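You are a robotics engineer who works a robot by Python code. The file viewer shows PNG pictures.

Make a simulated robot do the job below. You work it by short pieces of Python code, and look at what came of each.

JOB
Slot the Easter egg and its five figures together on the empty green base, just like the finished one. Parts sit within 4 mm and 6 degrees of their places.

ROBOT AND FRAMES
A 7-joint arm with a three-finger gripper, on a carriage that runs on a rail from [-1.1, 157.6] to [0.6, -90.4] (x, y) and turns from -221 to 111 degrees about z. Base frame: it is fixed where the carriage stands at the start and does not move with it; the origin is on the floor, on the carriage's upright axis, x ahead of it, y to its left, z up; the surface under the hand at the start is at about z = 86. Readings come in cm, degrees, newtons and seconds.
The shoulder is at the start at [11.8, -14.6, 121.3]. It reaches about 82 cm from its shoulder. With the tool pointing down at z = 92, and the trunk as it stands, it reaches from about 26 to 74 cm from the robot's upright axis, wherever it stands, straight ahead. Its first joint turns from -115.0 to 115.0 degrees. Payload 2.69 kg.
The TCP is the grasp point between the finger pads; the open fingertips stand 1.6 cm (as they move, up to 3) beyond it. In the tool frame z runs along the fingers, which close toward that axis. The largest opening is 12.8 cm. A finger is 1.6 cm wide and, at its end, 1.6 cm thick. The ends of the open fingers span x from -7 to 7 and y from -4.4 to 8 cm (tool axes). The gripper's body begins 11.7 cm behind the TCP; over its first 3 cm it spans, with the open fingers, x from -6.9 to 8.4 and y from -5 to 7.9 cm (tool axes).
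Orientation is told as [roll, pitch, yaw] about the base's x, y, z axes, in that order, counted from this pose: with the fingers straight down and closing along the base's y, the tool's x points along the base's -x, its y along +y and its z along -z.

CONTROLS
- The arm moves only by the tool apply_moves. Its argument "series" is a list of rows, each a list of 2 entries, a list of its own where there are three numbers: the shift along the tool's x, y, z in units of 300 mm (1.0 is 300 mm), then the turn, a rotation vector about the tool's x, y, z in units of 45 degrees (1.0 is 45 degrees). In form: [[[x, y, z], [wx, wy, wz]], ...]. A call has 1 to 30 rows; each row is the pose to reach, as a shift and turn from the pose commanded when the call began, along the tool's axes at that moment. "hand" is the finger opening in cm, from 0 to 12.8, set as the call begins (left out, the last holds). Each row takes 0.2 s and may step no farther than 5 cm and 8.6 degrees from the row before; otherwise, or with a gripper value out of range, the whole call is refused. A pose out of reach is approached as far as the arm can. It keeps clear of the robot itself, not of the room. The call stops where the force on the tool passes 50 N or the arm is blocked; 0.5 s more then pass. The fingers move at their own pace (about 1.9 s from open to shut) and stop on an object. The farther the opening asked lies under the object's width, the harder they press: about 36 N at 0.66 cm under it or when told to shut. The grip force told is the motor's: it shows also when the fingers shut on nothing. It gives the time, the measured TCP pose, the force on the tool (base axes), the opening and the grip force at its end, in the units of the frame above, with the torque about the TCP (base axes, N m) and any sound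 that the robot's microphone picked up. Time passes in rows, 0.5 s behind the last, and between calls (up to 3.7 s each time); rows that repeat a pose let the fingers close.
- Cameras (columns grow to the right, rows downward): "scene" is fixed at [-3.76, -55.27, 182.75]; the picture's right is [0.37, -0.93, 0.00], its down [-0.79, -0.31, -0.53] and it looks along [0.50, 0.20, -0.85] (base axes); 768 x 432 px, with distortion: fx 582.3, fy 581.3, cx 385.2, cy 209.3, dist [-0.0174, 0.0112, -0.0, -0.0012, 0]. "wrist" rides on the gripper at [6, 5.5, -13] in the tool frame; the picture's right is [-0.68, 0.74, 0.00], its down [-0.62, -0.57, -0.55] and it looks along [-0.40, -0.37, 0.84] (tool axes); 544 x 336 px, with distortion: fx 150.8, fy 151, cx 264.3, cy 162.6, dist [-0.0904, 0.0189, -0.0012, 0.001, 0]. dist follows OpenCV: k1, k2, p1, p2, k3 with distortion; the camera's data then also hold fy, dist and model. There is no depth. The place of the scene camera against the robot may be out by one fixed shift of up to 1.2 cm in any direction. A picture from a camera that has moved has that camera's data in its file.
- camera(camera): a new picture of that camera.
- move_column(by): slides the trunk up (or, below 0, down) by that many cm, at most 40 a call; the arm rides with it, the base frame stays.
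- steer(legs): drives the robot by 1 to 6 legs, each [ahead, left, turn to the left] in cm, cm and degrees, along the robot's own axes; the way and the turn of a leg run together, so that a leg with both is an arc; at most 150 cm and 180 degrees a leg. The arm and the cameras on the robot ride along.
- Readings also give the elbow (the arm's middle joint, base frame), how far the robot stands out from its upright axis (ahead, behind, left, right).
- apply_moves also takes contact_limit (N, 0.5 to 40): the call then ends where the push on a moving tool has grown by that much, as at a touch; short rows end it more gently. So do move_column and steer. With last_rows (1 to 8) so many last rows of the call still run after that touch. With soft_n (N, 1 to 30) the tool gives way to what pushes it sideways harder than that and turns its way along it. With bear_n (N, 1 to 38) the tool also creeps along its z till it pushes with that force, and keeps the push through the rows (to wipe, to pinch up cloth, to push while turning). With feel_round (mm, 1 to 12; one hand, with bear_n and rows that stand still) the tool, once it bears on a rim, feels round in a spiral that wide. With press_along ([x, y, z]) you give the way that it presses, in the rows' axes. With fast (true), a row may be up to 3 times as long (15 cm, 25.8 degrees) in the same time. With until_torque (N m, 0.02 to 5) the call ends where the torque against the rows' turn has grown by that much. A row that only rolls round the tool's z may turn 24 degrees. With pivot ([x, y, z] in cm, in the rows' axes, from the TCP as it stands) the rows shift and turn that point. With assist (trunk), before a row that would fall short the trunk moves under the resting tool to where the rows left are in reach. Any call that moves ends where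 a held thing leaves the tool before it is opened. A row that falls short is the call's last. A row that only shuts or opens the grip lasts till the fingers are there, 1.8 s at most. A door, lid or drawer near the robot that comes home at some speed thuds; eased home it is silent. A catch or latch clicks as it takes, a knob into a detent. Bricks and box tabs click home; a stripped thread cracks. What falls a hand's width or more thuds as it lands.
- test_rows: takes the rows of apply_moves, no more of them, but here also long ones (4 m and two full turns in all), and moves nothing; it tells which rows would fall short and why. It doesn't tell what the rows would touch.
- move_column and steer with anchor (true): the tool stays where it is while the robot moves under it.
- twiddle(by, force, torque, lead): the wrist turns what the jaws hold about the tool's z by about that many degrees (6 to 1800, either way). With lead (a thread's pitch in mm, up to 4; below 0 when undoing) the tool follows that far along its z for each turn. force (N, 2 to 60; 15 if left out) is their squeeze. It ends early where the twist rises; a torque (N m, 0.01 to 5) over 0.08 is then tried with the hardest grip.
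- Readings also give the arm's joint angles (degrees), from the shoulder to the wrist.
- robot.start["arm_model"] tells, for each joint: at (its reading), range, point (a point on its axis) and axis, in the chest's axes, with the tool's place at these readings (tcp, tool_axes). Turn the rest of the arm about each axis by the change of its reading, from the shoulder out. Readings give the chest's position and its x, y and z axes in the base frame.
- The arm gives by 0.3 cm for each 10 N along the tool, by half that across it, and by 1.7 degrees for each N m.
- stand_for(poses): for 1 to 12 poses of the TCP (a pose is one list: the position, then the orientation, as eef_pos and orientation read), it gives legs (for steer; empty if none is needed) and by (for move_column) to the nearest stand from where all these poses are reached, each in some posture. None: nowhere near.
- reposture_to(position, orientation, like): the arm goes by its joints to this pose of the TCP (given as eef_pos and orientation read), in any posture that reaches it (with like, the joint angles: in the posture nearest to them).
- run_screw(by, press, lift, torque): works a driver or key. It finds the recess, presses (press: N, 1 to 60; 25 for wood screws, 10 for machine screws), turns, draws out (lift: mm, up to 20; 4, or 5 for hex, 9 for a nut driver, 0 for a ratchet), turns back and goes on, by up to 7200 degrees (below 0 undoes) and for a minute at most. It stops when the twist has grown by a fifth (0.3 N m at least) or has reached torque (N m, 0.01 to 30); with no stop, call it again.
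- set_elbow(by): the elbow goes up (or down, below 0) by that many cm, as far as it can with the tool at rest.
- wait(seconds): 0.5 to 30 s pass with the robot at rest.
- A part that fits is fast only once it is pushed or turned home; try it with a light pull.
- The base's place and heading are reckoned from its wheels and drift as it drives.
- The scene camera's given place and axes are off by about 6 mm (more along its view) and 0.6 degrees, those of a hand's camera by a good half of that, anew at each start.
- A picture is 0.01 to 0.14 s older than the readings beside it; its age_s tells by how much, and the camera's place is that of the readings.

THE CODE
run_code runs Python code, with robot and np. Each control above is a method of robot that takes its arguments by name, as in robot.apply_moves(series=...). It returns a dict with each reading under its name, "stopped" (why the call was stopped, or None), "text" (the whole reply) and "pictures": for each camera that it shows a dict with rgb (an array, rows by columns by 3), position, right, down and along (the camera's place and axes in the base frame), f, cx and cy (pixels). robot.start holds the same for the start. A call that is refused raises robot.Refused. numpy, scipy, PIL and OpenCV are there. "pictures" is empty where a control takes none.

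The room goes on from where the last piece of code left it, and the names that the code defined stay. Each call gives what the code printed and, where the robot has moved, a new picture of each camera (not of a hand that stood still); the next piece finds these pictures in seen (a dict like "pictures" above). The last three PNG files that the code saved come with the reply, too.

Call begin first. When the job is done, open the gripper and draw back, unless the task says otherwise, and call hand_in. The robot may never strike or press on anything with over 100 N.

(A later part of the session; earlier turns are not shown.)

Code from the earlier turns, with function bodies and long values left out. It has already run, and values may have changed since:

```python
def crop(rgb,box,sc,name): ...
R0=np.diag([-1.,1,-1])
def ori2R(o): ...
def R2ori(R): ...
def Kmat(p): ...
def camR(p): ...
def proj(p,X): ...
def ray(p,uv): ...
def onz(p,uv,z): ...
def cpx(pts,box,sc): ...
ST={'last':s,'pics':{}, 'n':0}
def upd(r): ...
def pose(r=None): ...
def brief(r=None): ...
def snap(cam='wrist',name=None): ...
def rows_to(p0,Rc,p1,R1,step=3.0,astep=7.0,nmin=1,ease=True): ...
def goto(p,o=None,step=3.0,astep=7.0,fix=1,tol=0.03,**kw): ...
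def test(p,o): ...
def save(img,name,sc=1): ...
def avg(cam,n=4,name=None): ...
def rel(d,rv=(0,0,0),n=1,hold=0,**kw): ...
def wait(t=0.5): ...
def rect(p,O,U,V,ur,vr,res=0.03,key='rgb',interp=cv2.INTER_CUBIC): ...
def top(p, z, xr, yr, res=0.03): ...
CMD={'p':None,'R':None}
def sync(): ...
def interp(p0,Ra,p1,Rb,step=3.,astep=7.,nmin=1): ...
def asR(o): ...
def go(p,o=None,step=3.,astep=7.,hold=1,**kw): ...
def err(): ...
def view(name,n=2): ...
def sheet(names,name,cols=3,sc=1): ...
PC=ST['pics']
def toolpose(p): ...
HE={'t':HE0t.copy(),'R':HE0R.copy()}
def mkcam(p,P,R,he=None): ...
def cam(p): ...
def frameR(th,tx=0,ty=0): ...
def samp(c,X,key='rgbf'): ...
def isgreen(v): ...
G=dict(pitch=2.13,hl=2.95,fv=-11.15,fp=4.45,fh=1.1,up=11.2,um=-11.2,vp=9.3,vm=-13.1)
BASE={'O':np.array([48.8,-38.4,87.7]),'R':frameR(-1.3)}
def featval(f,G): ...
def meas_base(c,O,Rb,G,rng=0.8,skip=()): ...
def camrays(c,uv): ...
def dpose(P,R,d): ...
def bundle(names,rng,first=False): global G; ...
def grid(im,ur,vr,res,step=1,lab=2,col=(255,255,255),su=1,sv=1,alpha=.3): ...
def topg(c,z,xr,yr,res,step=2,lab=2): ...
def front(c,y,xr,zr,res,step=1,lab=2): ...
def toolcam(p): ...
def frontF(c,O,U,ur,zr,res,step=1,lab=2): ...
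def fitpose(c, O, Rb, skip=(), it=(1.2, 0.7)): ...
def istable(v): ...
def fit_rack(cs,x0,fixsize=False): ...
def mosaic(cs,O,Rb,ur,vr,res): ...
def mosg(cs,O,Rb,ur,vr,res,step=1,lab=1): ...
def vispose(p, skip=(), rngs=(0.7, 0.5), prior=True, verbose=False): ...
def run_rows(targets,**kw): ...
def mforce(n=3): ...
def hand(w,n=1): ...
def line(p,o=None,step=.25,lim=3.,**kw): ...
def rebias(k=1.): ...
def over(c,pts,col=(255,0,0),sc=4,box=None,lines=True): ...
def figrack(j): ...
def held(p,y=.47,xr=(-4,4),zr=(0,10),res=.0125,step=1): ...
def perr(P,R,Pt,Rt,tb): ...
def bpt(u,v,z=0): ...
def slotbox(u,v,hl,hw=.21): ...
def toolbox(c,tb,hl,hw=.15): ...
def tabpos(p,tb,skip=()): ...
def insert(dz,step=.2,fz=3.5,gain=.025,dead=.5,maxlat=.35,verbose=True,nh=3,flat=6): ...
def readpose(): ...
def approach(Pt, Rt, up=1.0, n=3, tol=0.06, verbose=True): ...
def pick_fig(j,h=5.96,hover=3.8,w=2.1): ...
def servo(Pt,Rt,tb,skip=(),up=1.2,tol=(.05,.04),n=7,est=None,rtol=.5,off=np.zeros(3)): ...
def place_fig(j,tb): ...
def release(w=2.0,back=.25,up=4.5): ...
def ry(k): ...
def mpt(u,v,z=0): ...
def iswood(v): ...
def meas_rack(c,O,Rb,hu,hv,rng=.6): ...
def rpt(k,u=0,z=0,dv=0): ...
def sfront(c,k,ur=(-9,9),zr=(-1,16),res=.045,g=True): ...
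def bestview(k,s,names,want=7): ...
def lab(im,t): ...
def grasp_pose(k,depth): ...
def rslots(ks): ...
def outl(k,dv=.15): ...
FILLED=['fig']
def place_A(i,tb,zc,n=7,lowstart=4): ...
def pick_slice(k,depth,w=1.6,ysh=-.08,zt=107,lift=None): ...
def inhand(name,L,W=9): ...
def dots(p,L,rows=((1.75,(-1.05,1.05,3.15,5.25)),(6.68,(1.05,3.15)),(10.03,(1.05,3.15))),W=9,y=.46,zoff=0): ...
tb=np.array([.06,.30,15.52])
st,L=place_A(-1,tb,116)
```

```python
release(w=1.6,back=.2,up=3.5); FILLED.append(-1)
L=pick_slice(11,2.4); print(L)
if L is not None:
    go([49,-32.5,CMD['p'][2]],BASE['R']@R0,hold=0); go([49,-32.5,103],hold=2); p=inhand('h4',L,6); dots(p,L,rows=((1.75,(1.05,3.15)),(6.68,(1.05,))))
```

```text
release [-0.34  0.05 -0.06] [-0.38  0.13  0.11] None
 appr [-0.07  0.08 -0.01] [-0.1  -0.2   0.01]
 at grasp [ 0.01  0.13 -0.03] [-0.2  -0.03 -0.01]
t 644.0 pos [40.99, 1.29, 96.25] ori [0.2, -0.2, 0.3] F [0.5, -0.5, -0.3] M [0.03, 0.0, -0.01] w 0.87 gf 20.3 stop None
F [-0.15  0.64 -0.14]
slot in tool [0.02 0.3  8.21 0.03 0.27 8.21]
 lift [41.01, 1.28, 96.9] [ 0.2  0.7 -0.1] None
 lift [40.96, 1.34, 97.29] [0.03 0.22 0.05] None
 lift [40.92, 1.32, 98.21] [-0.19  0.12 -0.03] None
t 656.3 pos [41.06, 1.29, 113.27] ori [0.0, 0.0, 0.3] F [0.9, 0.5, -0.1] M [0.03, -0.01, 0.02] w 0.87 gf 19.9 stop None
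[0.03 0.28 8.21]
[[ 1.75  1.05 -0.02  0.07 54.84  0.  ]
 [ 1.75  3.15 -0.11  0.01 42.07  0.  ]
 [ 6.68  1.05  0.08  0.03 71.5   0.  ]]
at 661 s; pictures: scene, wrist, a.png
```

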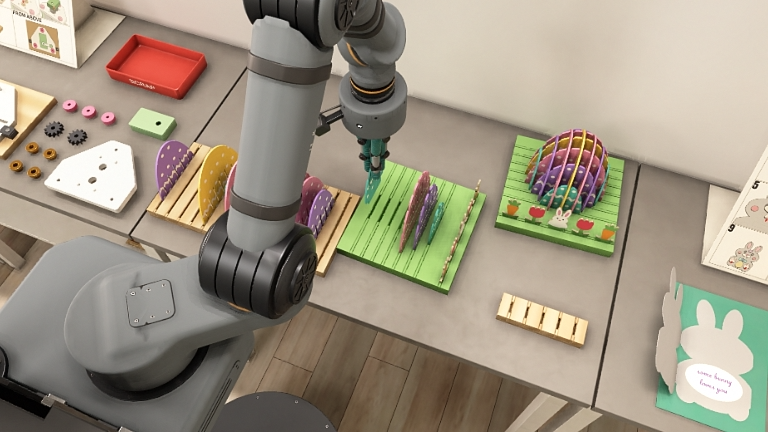

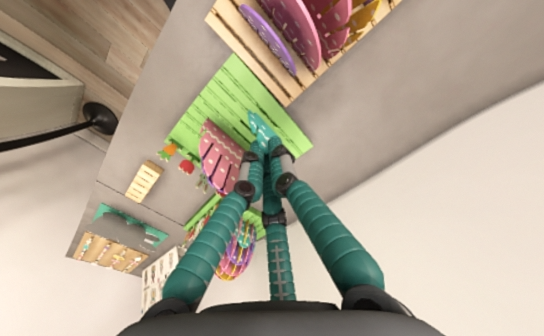

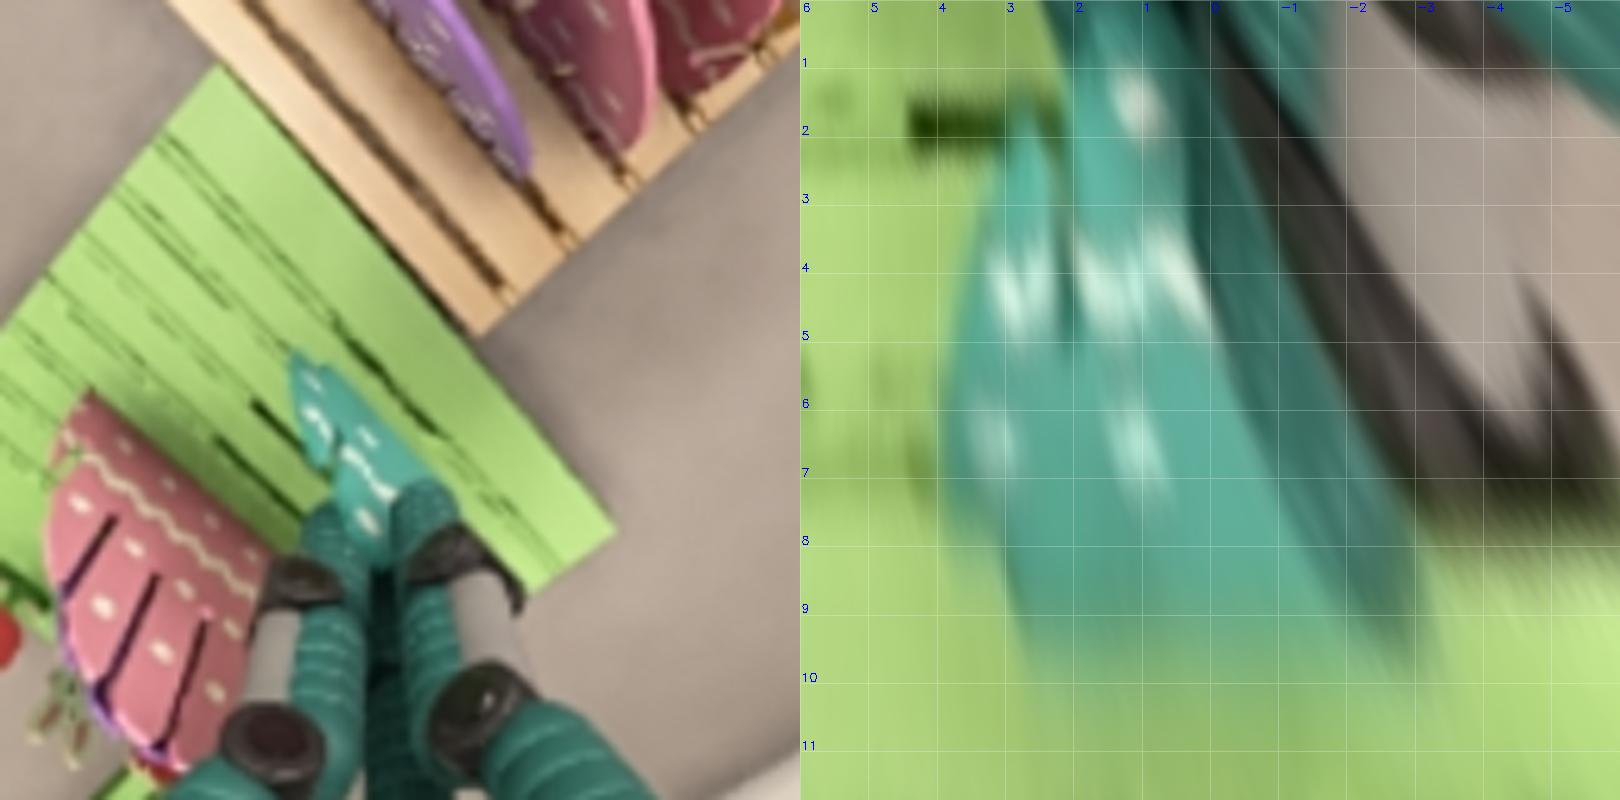

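```python
_mb=meas_base
def meas_base(c,O,Rb,G,rng=0.8,skip=()):
    m=_mb(c,O,Rb,G,rng,skip); C=Rb.T@(c['position']-O)
    bad=set()
    if C[0]>G['up']-.2: bad.add('up')
    if C[0]<G['um']+.2: bad.add('um')
    if C[1]>G['vp']-.2: bad.add('vp')
    if C[1]<G['vm']+.2: bad.add('vm')
    return [k for k in m if k[0][0] not in bad]
from collections import Counter
def feats(p,skip):
    m=meas_base(cam(p),BASE['O'],BASE['R'],G,.5,skip); return Counter([k[0][:2] if k[0][0]=='slot' else k[0][0] for k in m])
tb=np.array([.01,.31,9.66]); Rt=BASE['R']@R0
go(bpt(0,3*G['pitch'],1.5)-Rt@tb,Rt,hold=2); p=snap(); print(vispose(p,tuple(FILLED)+(3,),verbose=True)[1], feats(p,tuple(FILLED)+(3,)))
```

```text
n 25 sd 0.86 d [-0.02 -0.    0.02  0.06 -0.   -0.  ]
[-0.02 -0.    0.02  0.06 -0.   -0.  ] Counter({'um': 11, ('slot', 0): 3, 'end': 3, ('slot', 1): 3, 'up': 3, 'vm': 2})
at 662 s; pictures: scene, wrist
```

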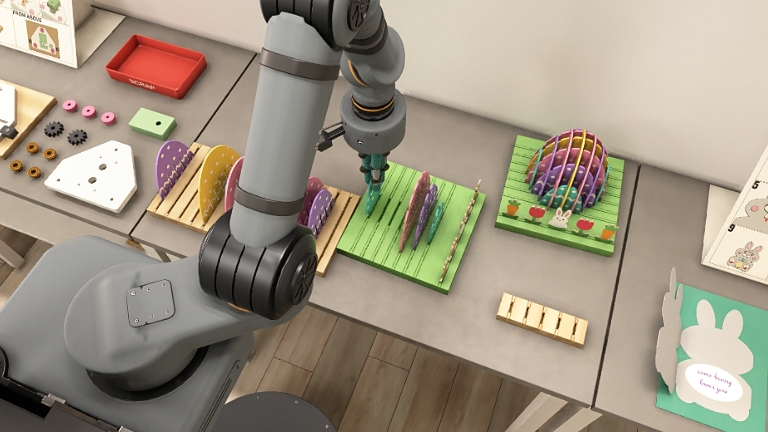

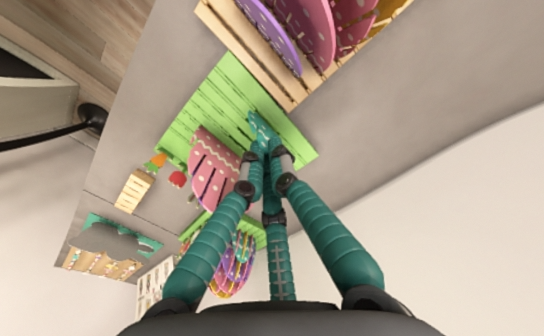

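```python
st,L=place_A(3,tb,100)
```

```text
servo 0 tool-axes err [-0.04 -0.04 -0.02] [-0.05 -0.18  0.14]
stopped in row 8: the force on the tool changed by as much as was asked; the commanded pose now lies on the row's line, as far along as the tool got
  cmd [ 0.   0.  -0.2] z 97.3 F [-0.18 -0.49 -0.33] M [0.02, 0.02, -0.02]
  cmd [ 0.   0.  -0.4] z 97.09 F [-0.09  0.29  0.05] M [0.01, -0.02, -0.01]
  cmd [ 0.   0.  -0.6] z 96.88 F [-0.16  0.09 -0.32] M [-0.03, 0.02, 0.01]
  cmd [ 0.   0.  -0.8] z 96.78 F [-0.29  0.13 -0.28] M [0.0, 0.0, -0.02]
  cmd [ 0.  0. -1.] z 96.52 F [ 0.14  0.07 -0.21] M [0.01, -0.03, -0.03]
  cmd [ 0.   0.  -1.2] z 96.26 F [ 0.15 -0.04 -0.03] M [-0.01, -0.04, 0.02]
  cmd [ 0.   0.  -1.4] z 96.25 F [ 0.43 -0.42  5.55] M [-0.03, 0.11, -0.06]
fz tab at [ 0.03  0.05 -1.42]
at 674 s; pictures: scene, wrist
```

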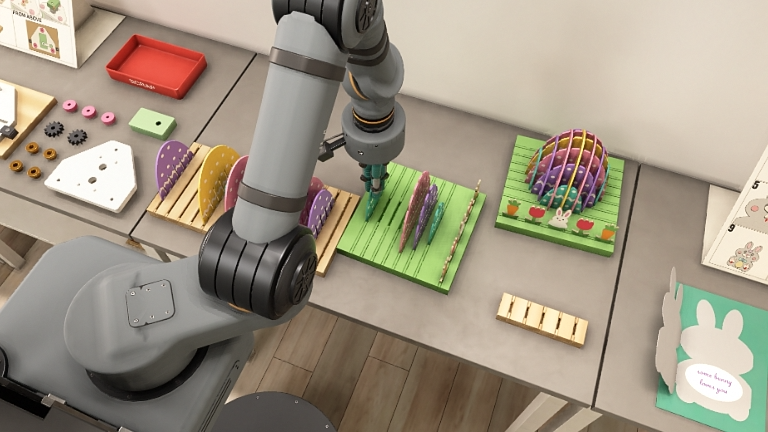

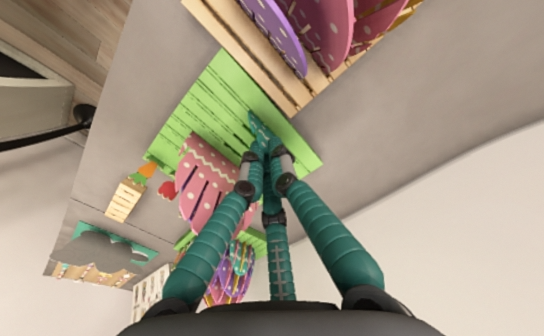

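```python
release(w=1.7,back=.2,up=3.5); FILLED.append(3)
L=pick_slice(6,2.4); print(L)
if L is not None:
    go([49,-34.5,CMD['p'][2]],BASE['R']@R0,hold=0); go([49,-34.5,111],hold=2); p=inhand('h5',L,7); dots(p,L,rows=((1.75,(-1.05,1.05,3.15,5.25)),(6.68,(1.05,3.15)),(10.03,(1.05,))))
```

```text
release [-0.02  0.05  0.14] [ 0.22 -0.02  0.35] None
 appr [-0.11 -0.17 -0.07] [-0.01  0.11 -0.23]
 appr [0.1  0.02 0.01] [ 0.01  0.17 -0.22]
 appr [-0.06  0.21 -0.05] [-0.04  0.15 -0.18]
 appr [0.06 0.14 0.14] [ 0.04  0.16 -0.18]
 at grasp [0.1  0.15 0.09] [ 0.12  0.1  -0.04]
t 696.4 pos [41.06, -11.66, 100.18] ori [0.2, 0.2, 0.2] F [0.4, -0.2, -0.8] M [0.02, -0.04, 0.01] w 0.85 gf 26.8 stop None
F [ 0.26  0.15 -0.02]
slot in tool [-0.09  0.31 12.15 -0.08  0.3  12.14]
 lift [41.12, -11.75, 100.71] [ 0.17  0.09 -0.35] None
 lift [40.98, -11.65, 101.21] [ 0.26  0.18 -0.34] None
 lift [41.1, -11.62, 102.01] [ 0.03 -0.26 -0.21] None
t 709.6 pos [41.23, -11.72, 117.13] ori [0.2, 0.1, 0.1] F [0.5, 0.0, -0.1] M [0.03, 0.0, 0.0] w 0.85 gf 26.2 stop None
[-0.08  0.31 12.14]
[[ 1.75 -1.05  0.12 -0.12 37.06  0.  ]
 [ 1.75  1.05  0.05  0.08 45.73  0.  ]
 [ 1.75  3.15  0.06 -0.17 40.16  0.  ]
 [ 1.75  5.25  0.04  0.01 42.88  0.  ]
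 [ 6.68  1.05  0.04 -0.02 60.22  0.  ]
 [ 6.68  3.15  0.   -0.06 54.84  0.  ]
 [10.03  1.05  0.07 -0.   78.47  0.  ]]
at 713 s; pictures: scene, wrist, a.png
```

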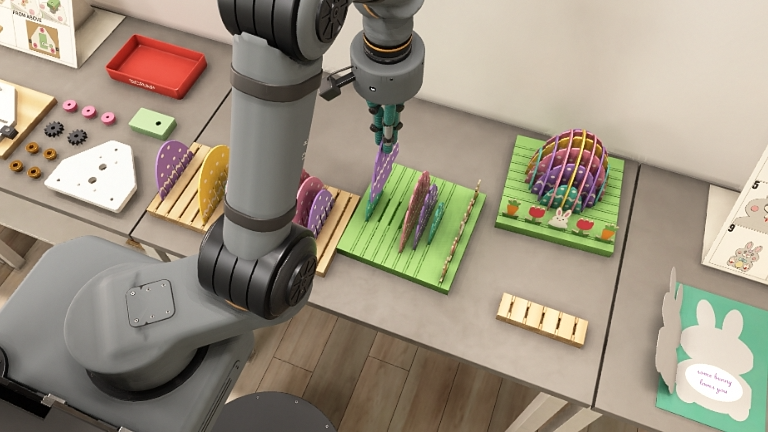

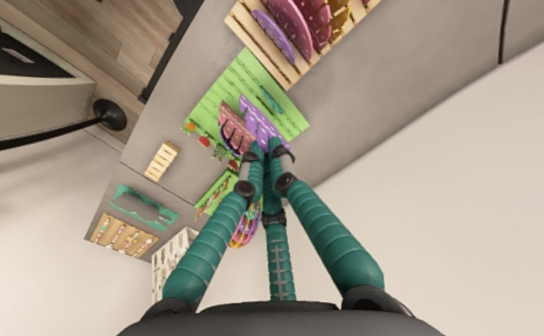

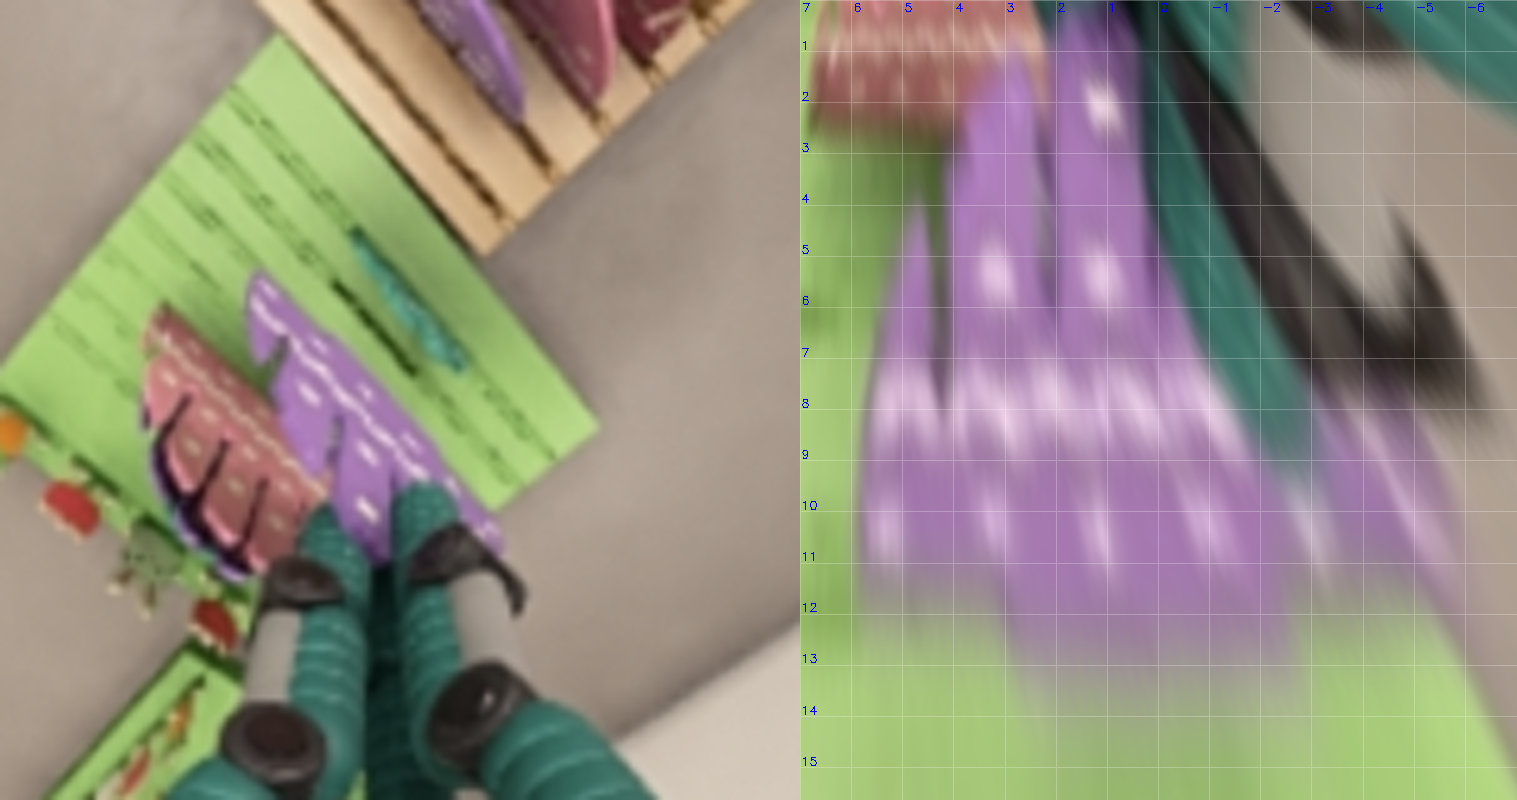

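```python
tb=np.array([.03,.31,13.58])
st,L=place_A(2,tb,111); print(feats(ST['sv'],tuple(FILLED)+(2,)))
```

```text
servo 0 tool-axes err [-0.06  0.08 -0.07] [0.1  0.04 0.01]
 servo 1 tool-axes err [ 0.05 -0.05  0.03] [ 0.14 -0.06 -0.07]
 servo 2 tool-axes err [ 0.01  0.03 -0.1 ] [ 0.13  0.03 -0.03]
None
  cmd [ 0.   0.  -0.2] z 101.06 F [-0.02  0.39 -0.47] M [-0.04, 0.01, 0.03]
  cmd [ 0.   0.  -0.4] z 101.03 F [ 0.1   0.   -0.32] M [0.05, -0.03, 0.02]
  cmd [ 0.   0.  -0.6] z 100.82 F [ 0.53  0.33 -0.11] M [0.06, -0.08, 0.0]
  cmd [ 0.01  0.   -0.8 ] z 100.63 F [ 0.93  0.43 -0.06] M [0.06, -0.14, -0.01]
  cmd [ 0.04  0.   -1.  ] z 100.53 F [ 0.22  0.18 -0.01] M [0.0, -0.08, -0.02]
  cmd [ 0.04  0.   -1.2 ] z 100.23 F [0.13 0.22 0.57] M [0.01, -0.03, 0.01]
  cmd [ 0.04  0.   -1.4 ] z 100.23 F [1.44 0.3  5.59] M [0.05, -0.03, -0.02]
fz tab at [-0.05  0.05 -1.41]
Counter({'um': 11, 'up': 4, 'vm': 3, ('slot', 0): 1, 'end': 1})
at 731 s; pictures: scene, wrist
```

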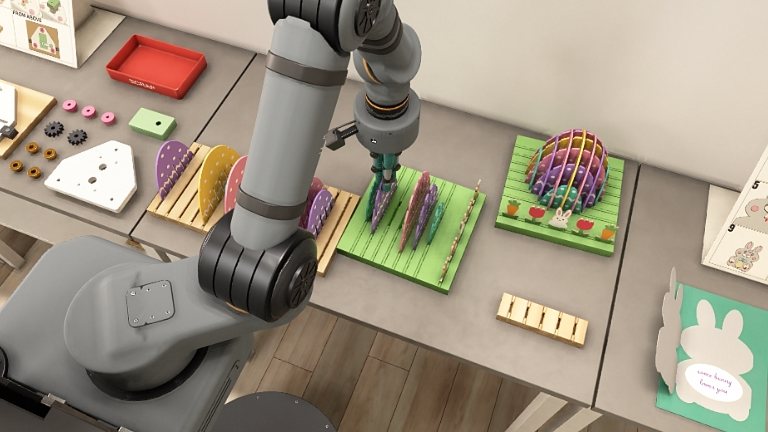

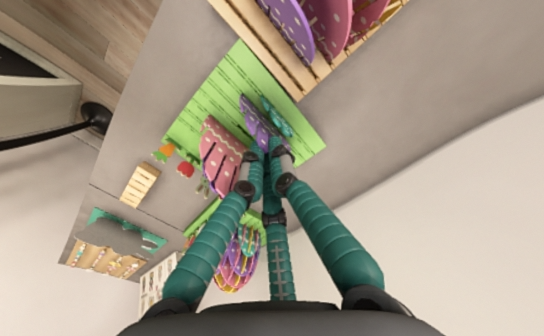

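```python
release(w=1.7,back=.2,up=3.5); FILLED.append(2)
def rack_ridges(c,ks,rng=.7):
    out=[]; ts=np.arange(-rng,rng+.001,.025)
    for k in ks:
        for u in np.arange(-7,7.1,1.):
            X=np.array([[rpt(k,u+du,0,t) for t in ts] for du in(-.25,0,.25)]); val,ok=samp(c,X)
            if not ok.all(): continue
            val=val.mean(0)
            if not(iswood(val[0]) and iswood(val[-1])): continue
            g=val[:,1]; bg=np.linspace(g[:3].mean(),g[-3:].mean(),len(g)); d=(bg-g)/bg
            if d.max()<.25 or val[np.argmax(d),0]<val[np.argmax(d),1]*1.05 or val[np.argmax(d),2]>val[np.argmax(d),1]: continue
            w=np.clip(d-.2*d.max(),0,None); t=(w*ts).sum()/w.sum(); out.append((k,u,t,proj(c,rpt(k,u,0,t))[0]))
    return out
for n,sk in(('h1',('fig',)),('h2',('fig',-3)),('h3',('fig',-3,-2)),('h4',('fig',-3,-2,-1)),('h5',('fig',-3,-2,-1,3))):
    _,d,nn=vispose(PC[n],sk); m=np.array([k[:3] for k in rack_ridges(cam(n),[0])]); print(n,nn,d,len(m),np.polyfit(m[:,1],m[:,2],1).round(3) if len(m)>3 else None)
L=pick_slice(3,2.2); print(L)
if L is not None:
    go([49,-36.5,CMD['p'][2]],BASE['R']@R0,hold=2); p=inhand('h6',L,8); dots(p,L)
```

```text
release [ 0.4  -0.2   2.49] [ 0.33 -0.02  0.19] None
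h1 67 [ 0.    0.04  0.03 -0.01  0.02  0.07] 8 [ 0.01 -0.03]
h2 53 [ 0.03  0.04 -0.02  0.01  0.01  0.07] 13 [ 0.   -0.01]
h3 44 [ 0.04 -0.04  0.1   0.   -0.01  0.02] 15 [-0.   -0.02]
h4 30 [-0.01  0.02  0.04  0.07 -0.01 -0.04] 15 [-0.   -0.01]
h5 27 [ 0.09 -0.03  0.    0.01 -0.03  0.03] 15 [ 0.   -0.03]
 appr [ 0.02 -0.12  0.11] [ 0.21 -0.1   0.01]
 appr [-0.08  0.12 -0.05] [ 0.21 -0.13 -0.  ]
 appr [-0.09  0.17  0.06] [ 0.17 -0.14  0.02]
 appr [-0.    0.02 -0.05] [ 0.26 -0.15  0.03]
 at grasp [-0.05  0.03 -0.08] [-0.14 -0.13  0.09]
t 752.9 pos [41.07, -19.45, 101.98] ori [0.4, -0.1, 0.3] F [-0.2, 0.4, 0.4] M [-0.02, 0.01, 0.01] w 0.88 gf 20.0 stop None
F [ 0.09 -0.06  0.23]
slot in tool [ 0.08  0.16 14.08  0.04  0.18 14.06]
 lift [41.17, -19.54, 102.54] [-0.11  0.06 -0.36] None
 lift [41.11, -19.48, 103.16] [-0.02  0.17 -0.46] None
 lift [41.27, -19.48, 104.06] [ 0.16 -0.27 -0.42] None
t 766.1 pos [41.1, -19.56, 119.12] ori [0.5, -0.1, 0.3] F [-0.4, -0.2, -0.5] M [0.02, 0.0, 0.02] w 0.88 gf 20.0 stop None
[ 0.06  0.17 14.07]
[[ 1.75 -1.05  0.16  0.07 21.04  0.  ]
 [ 1.75  1.05  0.07 -0.51 20.87  1.  ]
 [ 1.75  3.15  0.15 -0.12 19.07  0.  ]
 [ 1.75  5.25  0.06  0.01 17.63  0.  ]
 [ 6.68  1.05  0.06 -0.15 29.57  0.  ]
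 [ 6.68  3.15  0.03 -0.11 25.18  0.  ]
 [10.03  1.05  0.   -0.17 41.53  0.  ]
 [10.03  3.15  0.   -0.2  36.94  0.  ]]
at 768 s; pictures: scene, wrist, a.png
```

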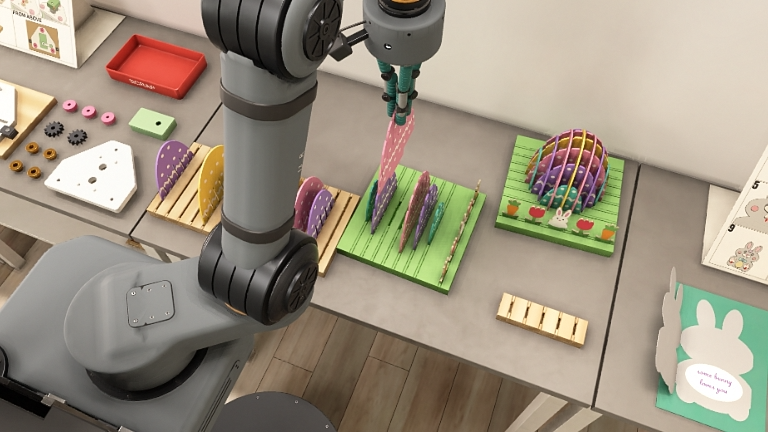

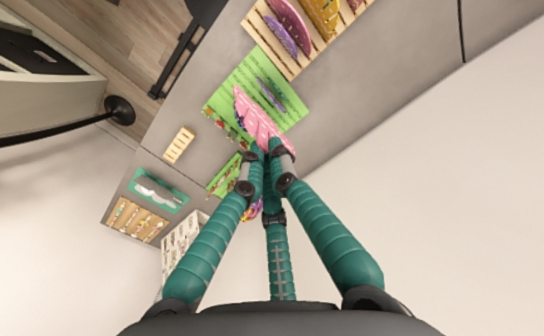

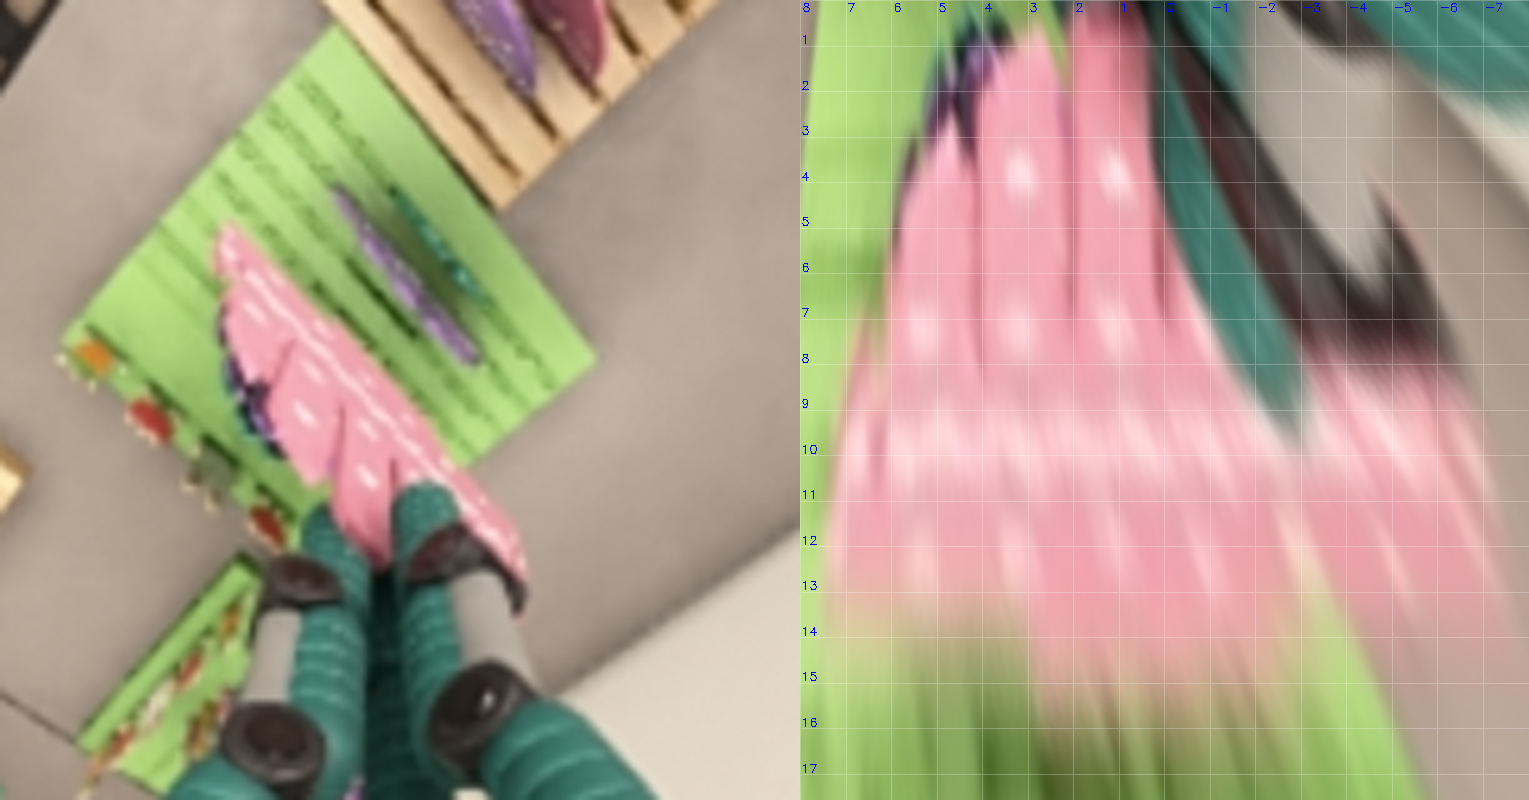

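```python
_fv=featval
def featval(f,G):
    return f[1] if f[0]=='val' else _fv(f,G)
_mb2=meas_base
RK=[0]
def meas_base(c,O,Rb,G,rng=0.8,skip=()):
    m=_mb2(c,O,Rb,G,rng,skip)
    if O is BASE['O']:
        for k,u,t,uv in rack_ridges(c,RK):
            X=onz(c,proj(c,rpt(k,u,0,-.02)),88.02)[0]
            m.append((('val',float((Rb.T@(X-O))[1])),1,uv))
    return m
tb=np.array([.04,.31,15.42])
st,L=place_A(1,tb,116); print(feats(ST['sv'],tuple(FILLED)+(1,)))
```

```text
servo 0 tool-axes err [-0.04  0.04 -0.03] [ 0.08 -0.15  0.1 ]
 servo 1 tool-axes err [ 0.03 -0.02  0.05] [ 0.01 -0.02  0.09]
None
  cmd [ 0.   0.  -0.2] z 102.96 F [-0.11  0.34 -0.36] M [-0.02, 0.01, -0.01]
  cmd [ 0.   0.  -0.4] z 102.92 F [ 0.29 -0.16 -0.41] M [-0.03, -0.02, 0.01]
  cmd [ 0.   0.  -0.6] z 102.46 F [-0.05  0.52 -0.06] M [0.0, -0.03, 0.02]
  cmd [ 0.    0.01 -0.8 ] z 102.49 F [-0.09 -0.13 -0.47] M [0.0, 0.0, -0.03]
  cmd [ 0.    0.01 -1.  ] z 102.18 F [ 0.07  0.03 -0.19] M [0.03, -0.01, -0.01]
  cmd [ 0.    0.01 -1.2 ] z 102.07 F [ 0.41 -0.1   2.52] M [-0.03, 0.03, 0.0]
  cmd [ 0.    0.01 -1.4 ] z 102.07 F [1.72 0.24 7.76] M [0.05, 0.01, 0.01]
fz tab at [ 0.01  0.05 -1.43]
Counter({'val': 13, 'um': 11, 'vp': 8, 'up': 4, 'vm': 4})
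at 788 s; pictures: scene, wrist
```

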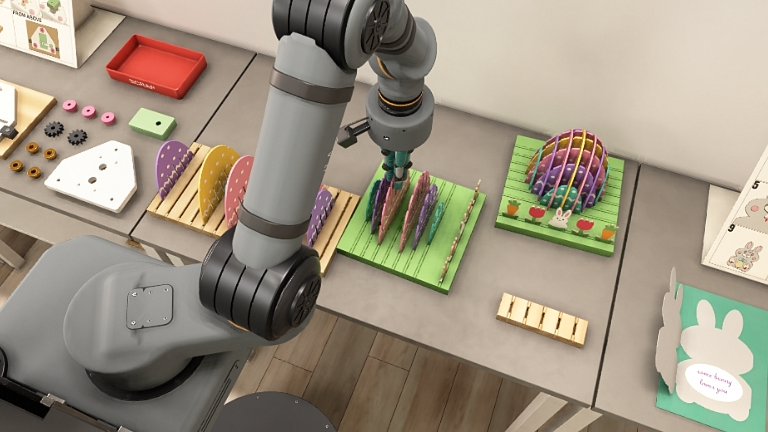

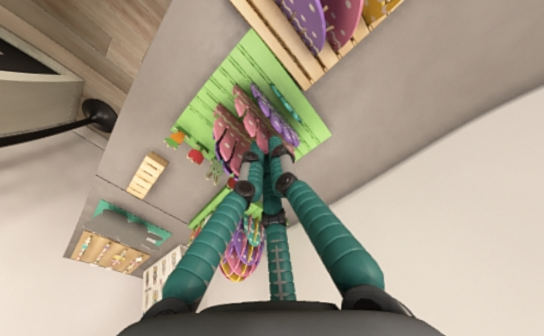

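```python
release(w=1.45,back=.3,up=4.5); FILLED.append(1)
def camgo(X,yaw,hold=2):
    R=BASE['R']@ori2R([0,0,yaw]); go(np.array(X)-R@HE['t'],R,hold=hold)
def btop(c,z,ur=(-10,10),vr=(-10,10),res=.025,step=2.095):
    Rb=BASE['R']; im=rect(c,bpt(0,0,z),-Rb[:,1],-Rb[:,0],(-vr[1],-vr[0]),(-ur[1],-ur[0]),res)
    return grid(im,(-vr[1],-vr[0]),(-ur[1],-ur[0]),res,step,100,alpha=.45)
camgo(bpt(-1,0,31.5),0)
p=view('top1',3); vispose(p,tuple(FILLED),verbose=True); c=cam(p)
sheet([btop(c,z,(-6,6),(-8,8),.02) for z in (13.3,11.4,7.6,0)],'a.png',2)
```

```text
release [0.25 0.28 0.04] [-0.13  0.07 -0.02] None
n 30 sd 0.23 d [ 0.03  0.03  0.01 -0.   -0.    0.  ]
at 795 s; pictures: scene, wrist, a.png
```

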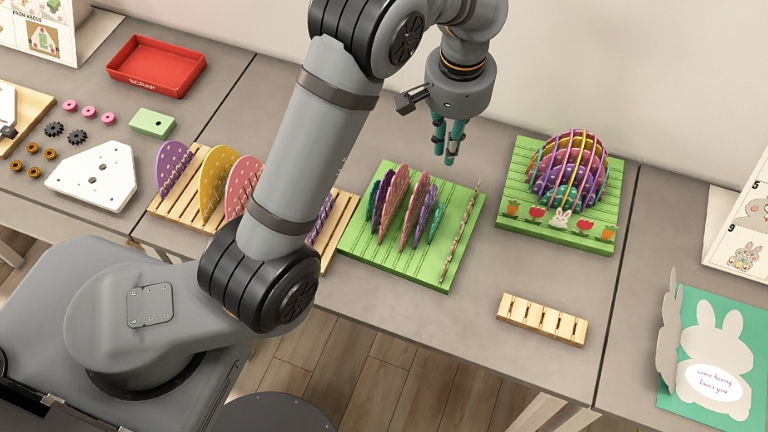

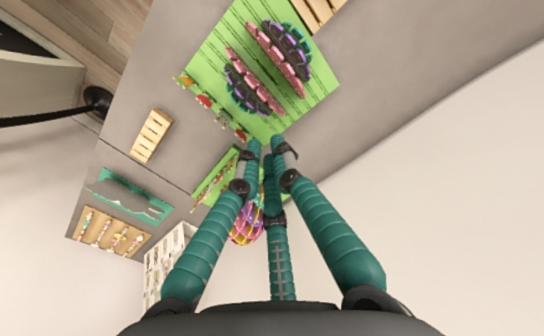

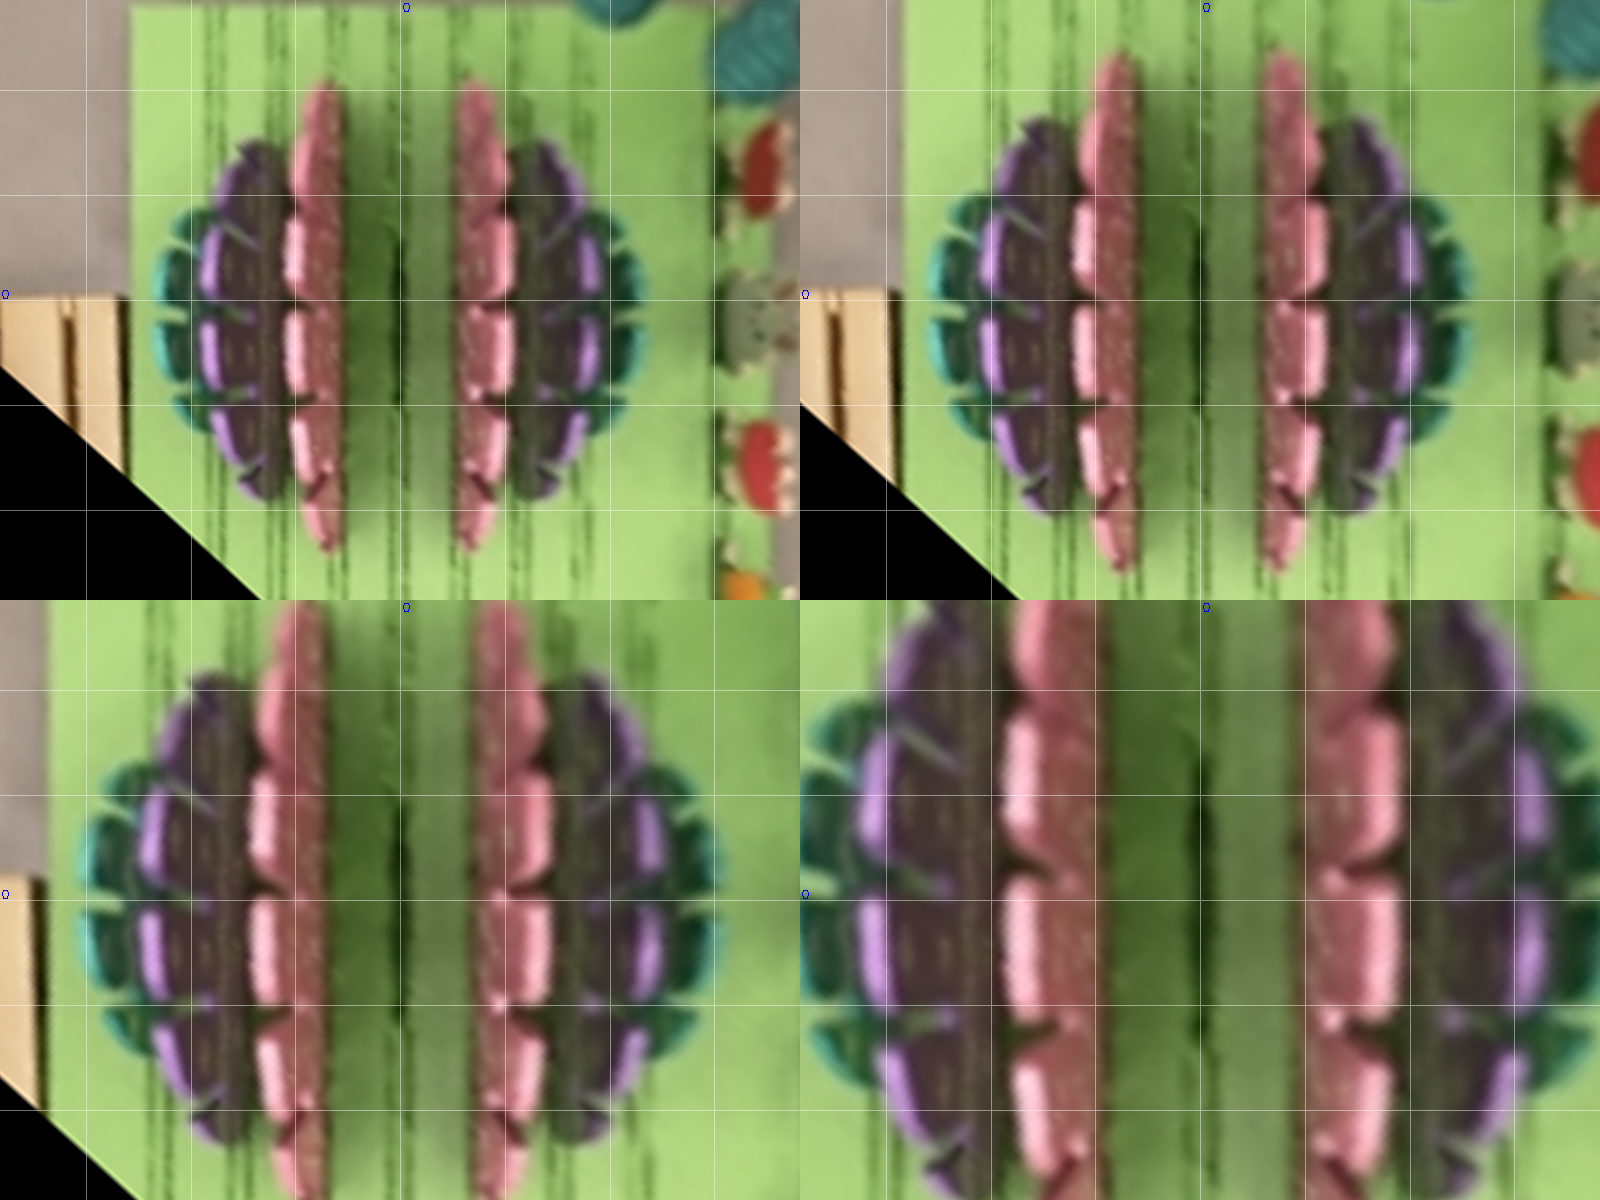

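```python
L=pick_slice(4,2.05); print(L)
if L is not None:
    go([49,-38.6,CMD['p'][2]],BASE['R']@R0,hold=2); p=inhand('h7',L,8.5); dots(p,L)
```

```text
appr [0.1  0.03 0.13] [ 0.06 -0.02  0.07]
 appr [-0.15  0.09 -0.18] [ 0.08 -0.04  0.11]
 appr [-0.12 -0.04 -0.04] [ 0.13 -0.03  0.06]
 appr [-0.11  0.02 -0.13] [ 0.13 -0.03  0.1 ]
 at grasp [-0.01 -0.02 -0.12] [-0.13 -0.04  0.3 ]
t 811.3 pos [41.09, -17.0, 102.68] ori [0.3, 0.0, 0.4] F [-0.3, -0.3, 0.3] M [-0.02, -0.02, 0.02] w 0.87 gf 26.9 stop None
F [-0.23 -0.1  -0.2 ]
slot in tool [-0.03  0.3  14.79 -0.02  0.31 14.77]
 lift [41.03, -16.91, 103.44] [ 0.03  0.12 -0.11] None
 lift [41.1, -16.91, 104.09] [-0.01  0.13 -0.14] None
 lift [41.04, -17.01, 104.91] [ 0.02  0.24 -0.32] None
t 823.9 pos [41.13, -17.03, 119.83] ori [0.4, -0.2, 0.4] F [0.1, -0.7, 0.0] M [0.01, -0.03, 0.01] w 0.87 gf 26.5 stop None
[-0.03  0.31 14.78]
[[ 1.75 -1.05  0.09  0.13 10.45  0.  ]
 [ 1.75  1.05  0.04 -0.52 12.37  1.  ]
 [ 1.75  3.15  0.02 -0.34 12.11  1.  ]
 [ 1.75  5.25 -0.01 -0.62 12.29  1.  ]
 [ 6.68  1.05 -0.04 -0.03 17.11  0.  ]
 [ 6.68  3.15 -0.05 -0.15 17.08  0.  ]
 [10.03  1.05 -0.07 -0.1  27.3   0.  ]
 [10.03  3.15 -0.1  -0.17 23.87  0.  ]]
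at 826 s; pictures: scene, wrist, a.png
```

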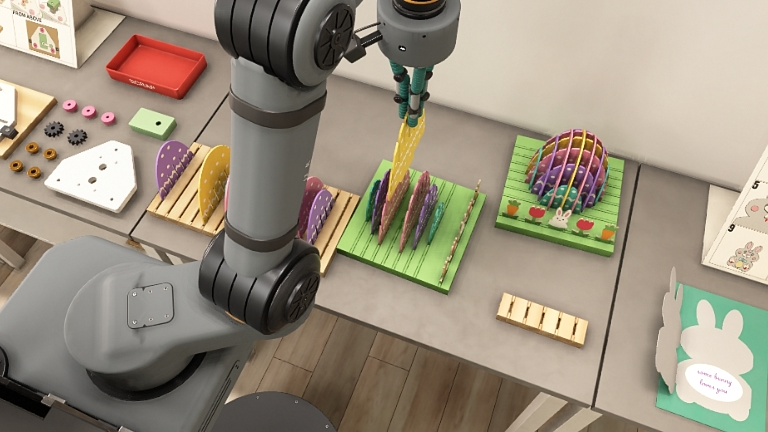

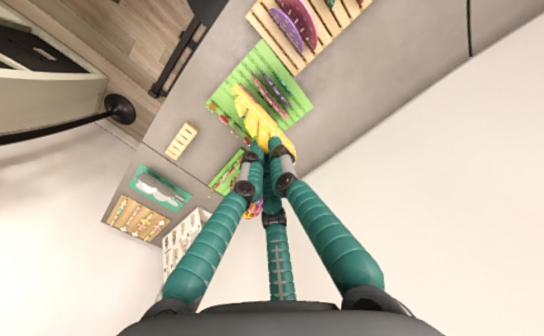

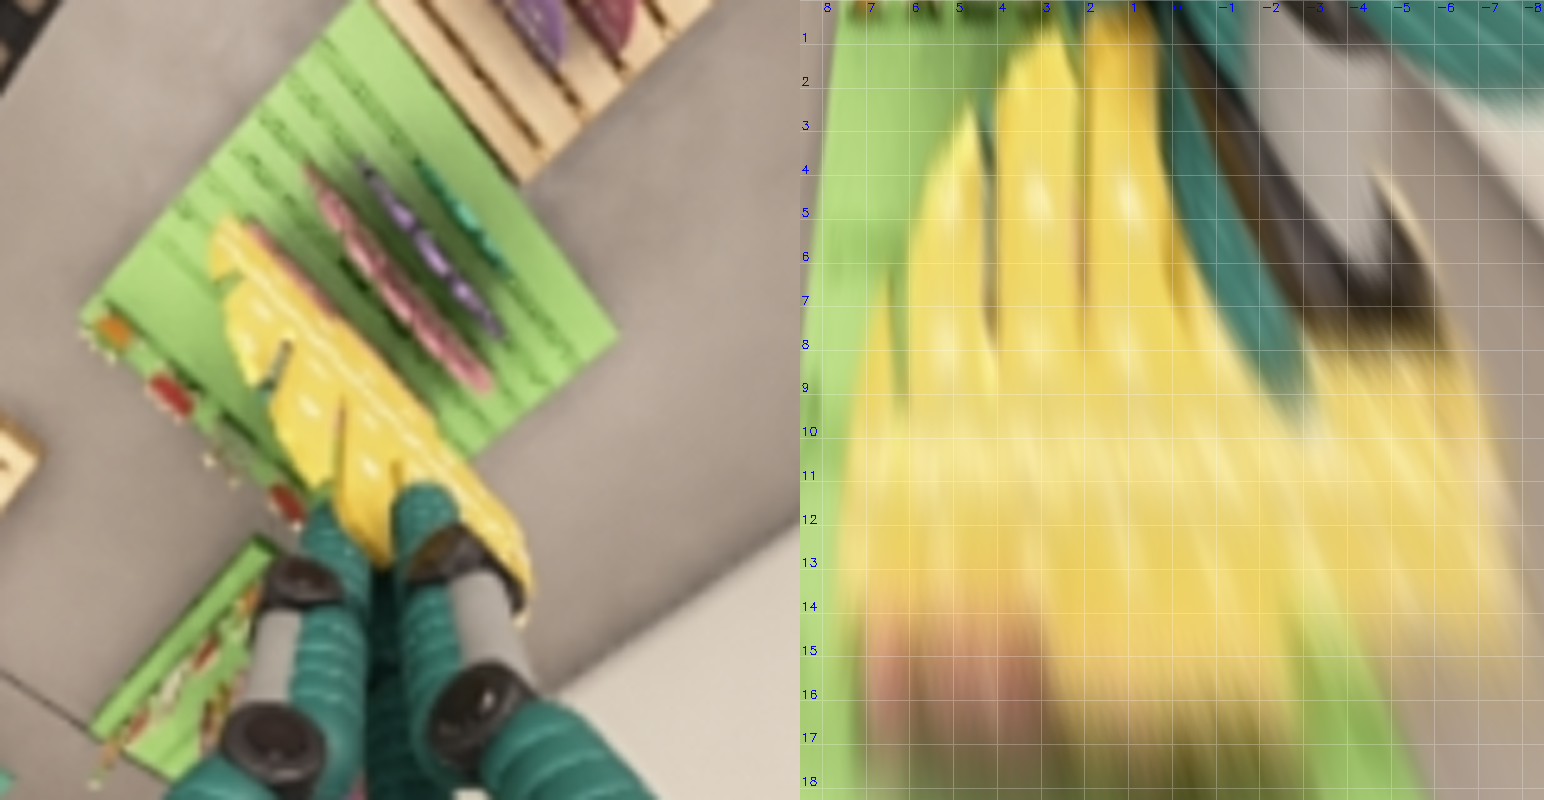

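```python
tb=np.array([-.05,.31,16.2])
st,L=place_A(0,tb,119)
```

```text
servo 0 tool-axes err [ 0.14 -0.02  0.06] [0.1  0.18 0.15]
 servo 1 tool-axes err [ 0.01  0.06 -0.02] [0.11 0.15 0.13]
 servo 2 tool-axes err [-0.06  0.03 -0.03] [0.02 0.13 0.11]
 servo 3 tool-axes err [0.03 0.03 0.03] [0.03 0.15 0.12]
None
  cmd [ 0.   0.  -0.2] z 103.82 F [-0.51  0.45 -0.63] M [0.03, 0.0, -0.03]
  cmd [-0.01  0.   -0.4 ] z 103.69 F [ 0.03  0.23 -0.27] M [0.03, 0.03, -0.03]
  cmd [-0.01  0.   -0.6 ] z 103.37 F [-0.14  0.43 -0.28] M [0.06, 0.03, -0.01]
  cmd [-0.01  0.   -0.8 ] z 103.2 F [-0.38  0.39 -0.66] M [0.09, 0.04, -0.04]
  cmd [-0.01  0.   -1.  ] z 102.96 F [-0.43  0.91 -0.32] M [0.07, 0.01, -0.01]
  cmd [-0.01  0.02 -1.2 ] z 102.96 F [-0.23  0.48 -0.17] M [0.01, -0.02, -0.04]
  cmd [-0.01  0.02 -1.4 ] z 102.78 F [-1.57 -0.28  5.07] M [0.01, -0.04, -0.02]
fz tab at [ 0.04  0.05 -1.41]
at 849 s; pictures: scene, wrist
```

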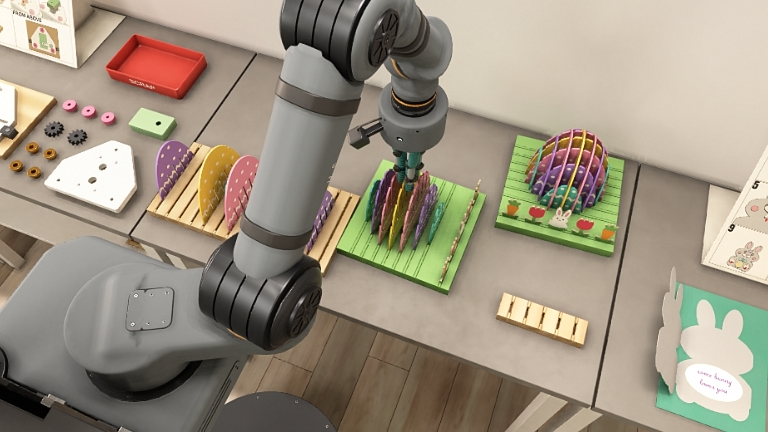

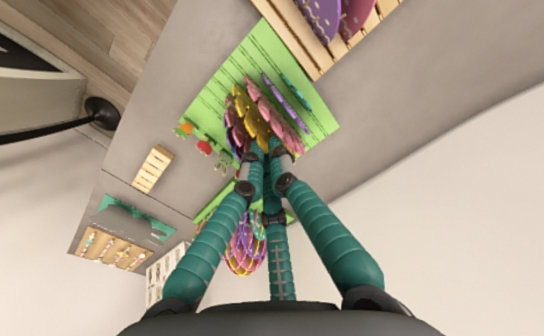

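```python
go(CMD['p']+[0,0,.2],hold=2); print(mforce()); hand(1.27,3); go(CMD['p']+[0,-.04,0],hold=1); print(mforce())
r=line(CMD['p']+[0,0,4],step=.3,lim=3); print(r['stopped']); FILLED.append(0)
hand(12.8,2)
SK=tuple(FILLED)
camgo(bpt(0,0,32),0); p=view('top2',3); vispose(p,SK,verbose=True)
camgo(bpt(0,0,32),-90); p=view('top3',3); vispose(p,SK,verbose=True)
camgo(bpt(0,12,32),-45); p=view('top4',3); vispose(p,SK,verbose=True)
sheet([btop(cam(n),z,(-8,8),(-8,8),.03) for n in('top2','top3') for z in (13.5,11.4,7.6)],'a.png',3)
def afront(c,i,ur=(-9,9),zr=(-1,16),res=.03):
    s=np.sign((BASE['R'].T@(c['position']-bpt(0,i*G['pitch'])))[1]); Rb=BASE['R']
    return grid(rect(c,bpt(0,i*G['pitch']+s*.15),Rb[:,0],-Rb[:,2],ur,(-zr[1],-zr[0]),res),ur,(-zr[1],-zr[0]),res,1,2,sv=-1,alpha=.22)
sheet([afront(cam('top4'),i) for i in (3,2,1,0)],'b.png',2)
```

```text
[-0.67 -0.2   2.01]
[-0.27 -0.02  0.16]
None
n 30 sd 0.22 d [ 0.01 -0.07  0.02 -0.02  0.    0.02]
n 37 sd 0.38 d [-0.   -0.02  0.02 -0.    0.01 -0.04]
n 36 sd 0.31 d [ 0.03 -0.02 -0.02  0.   -0.01  0.04]
at 864 s; pictures: scene, wrist, a.png, b.png
```

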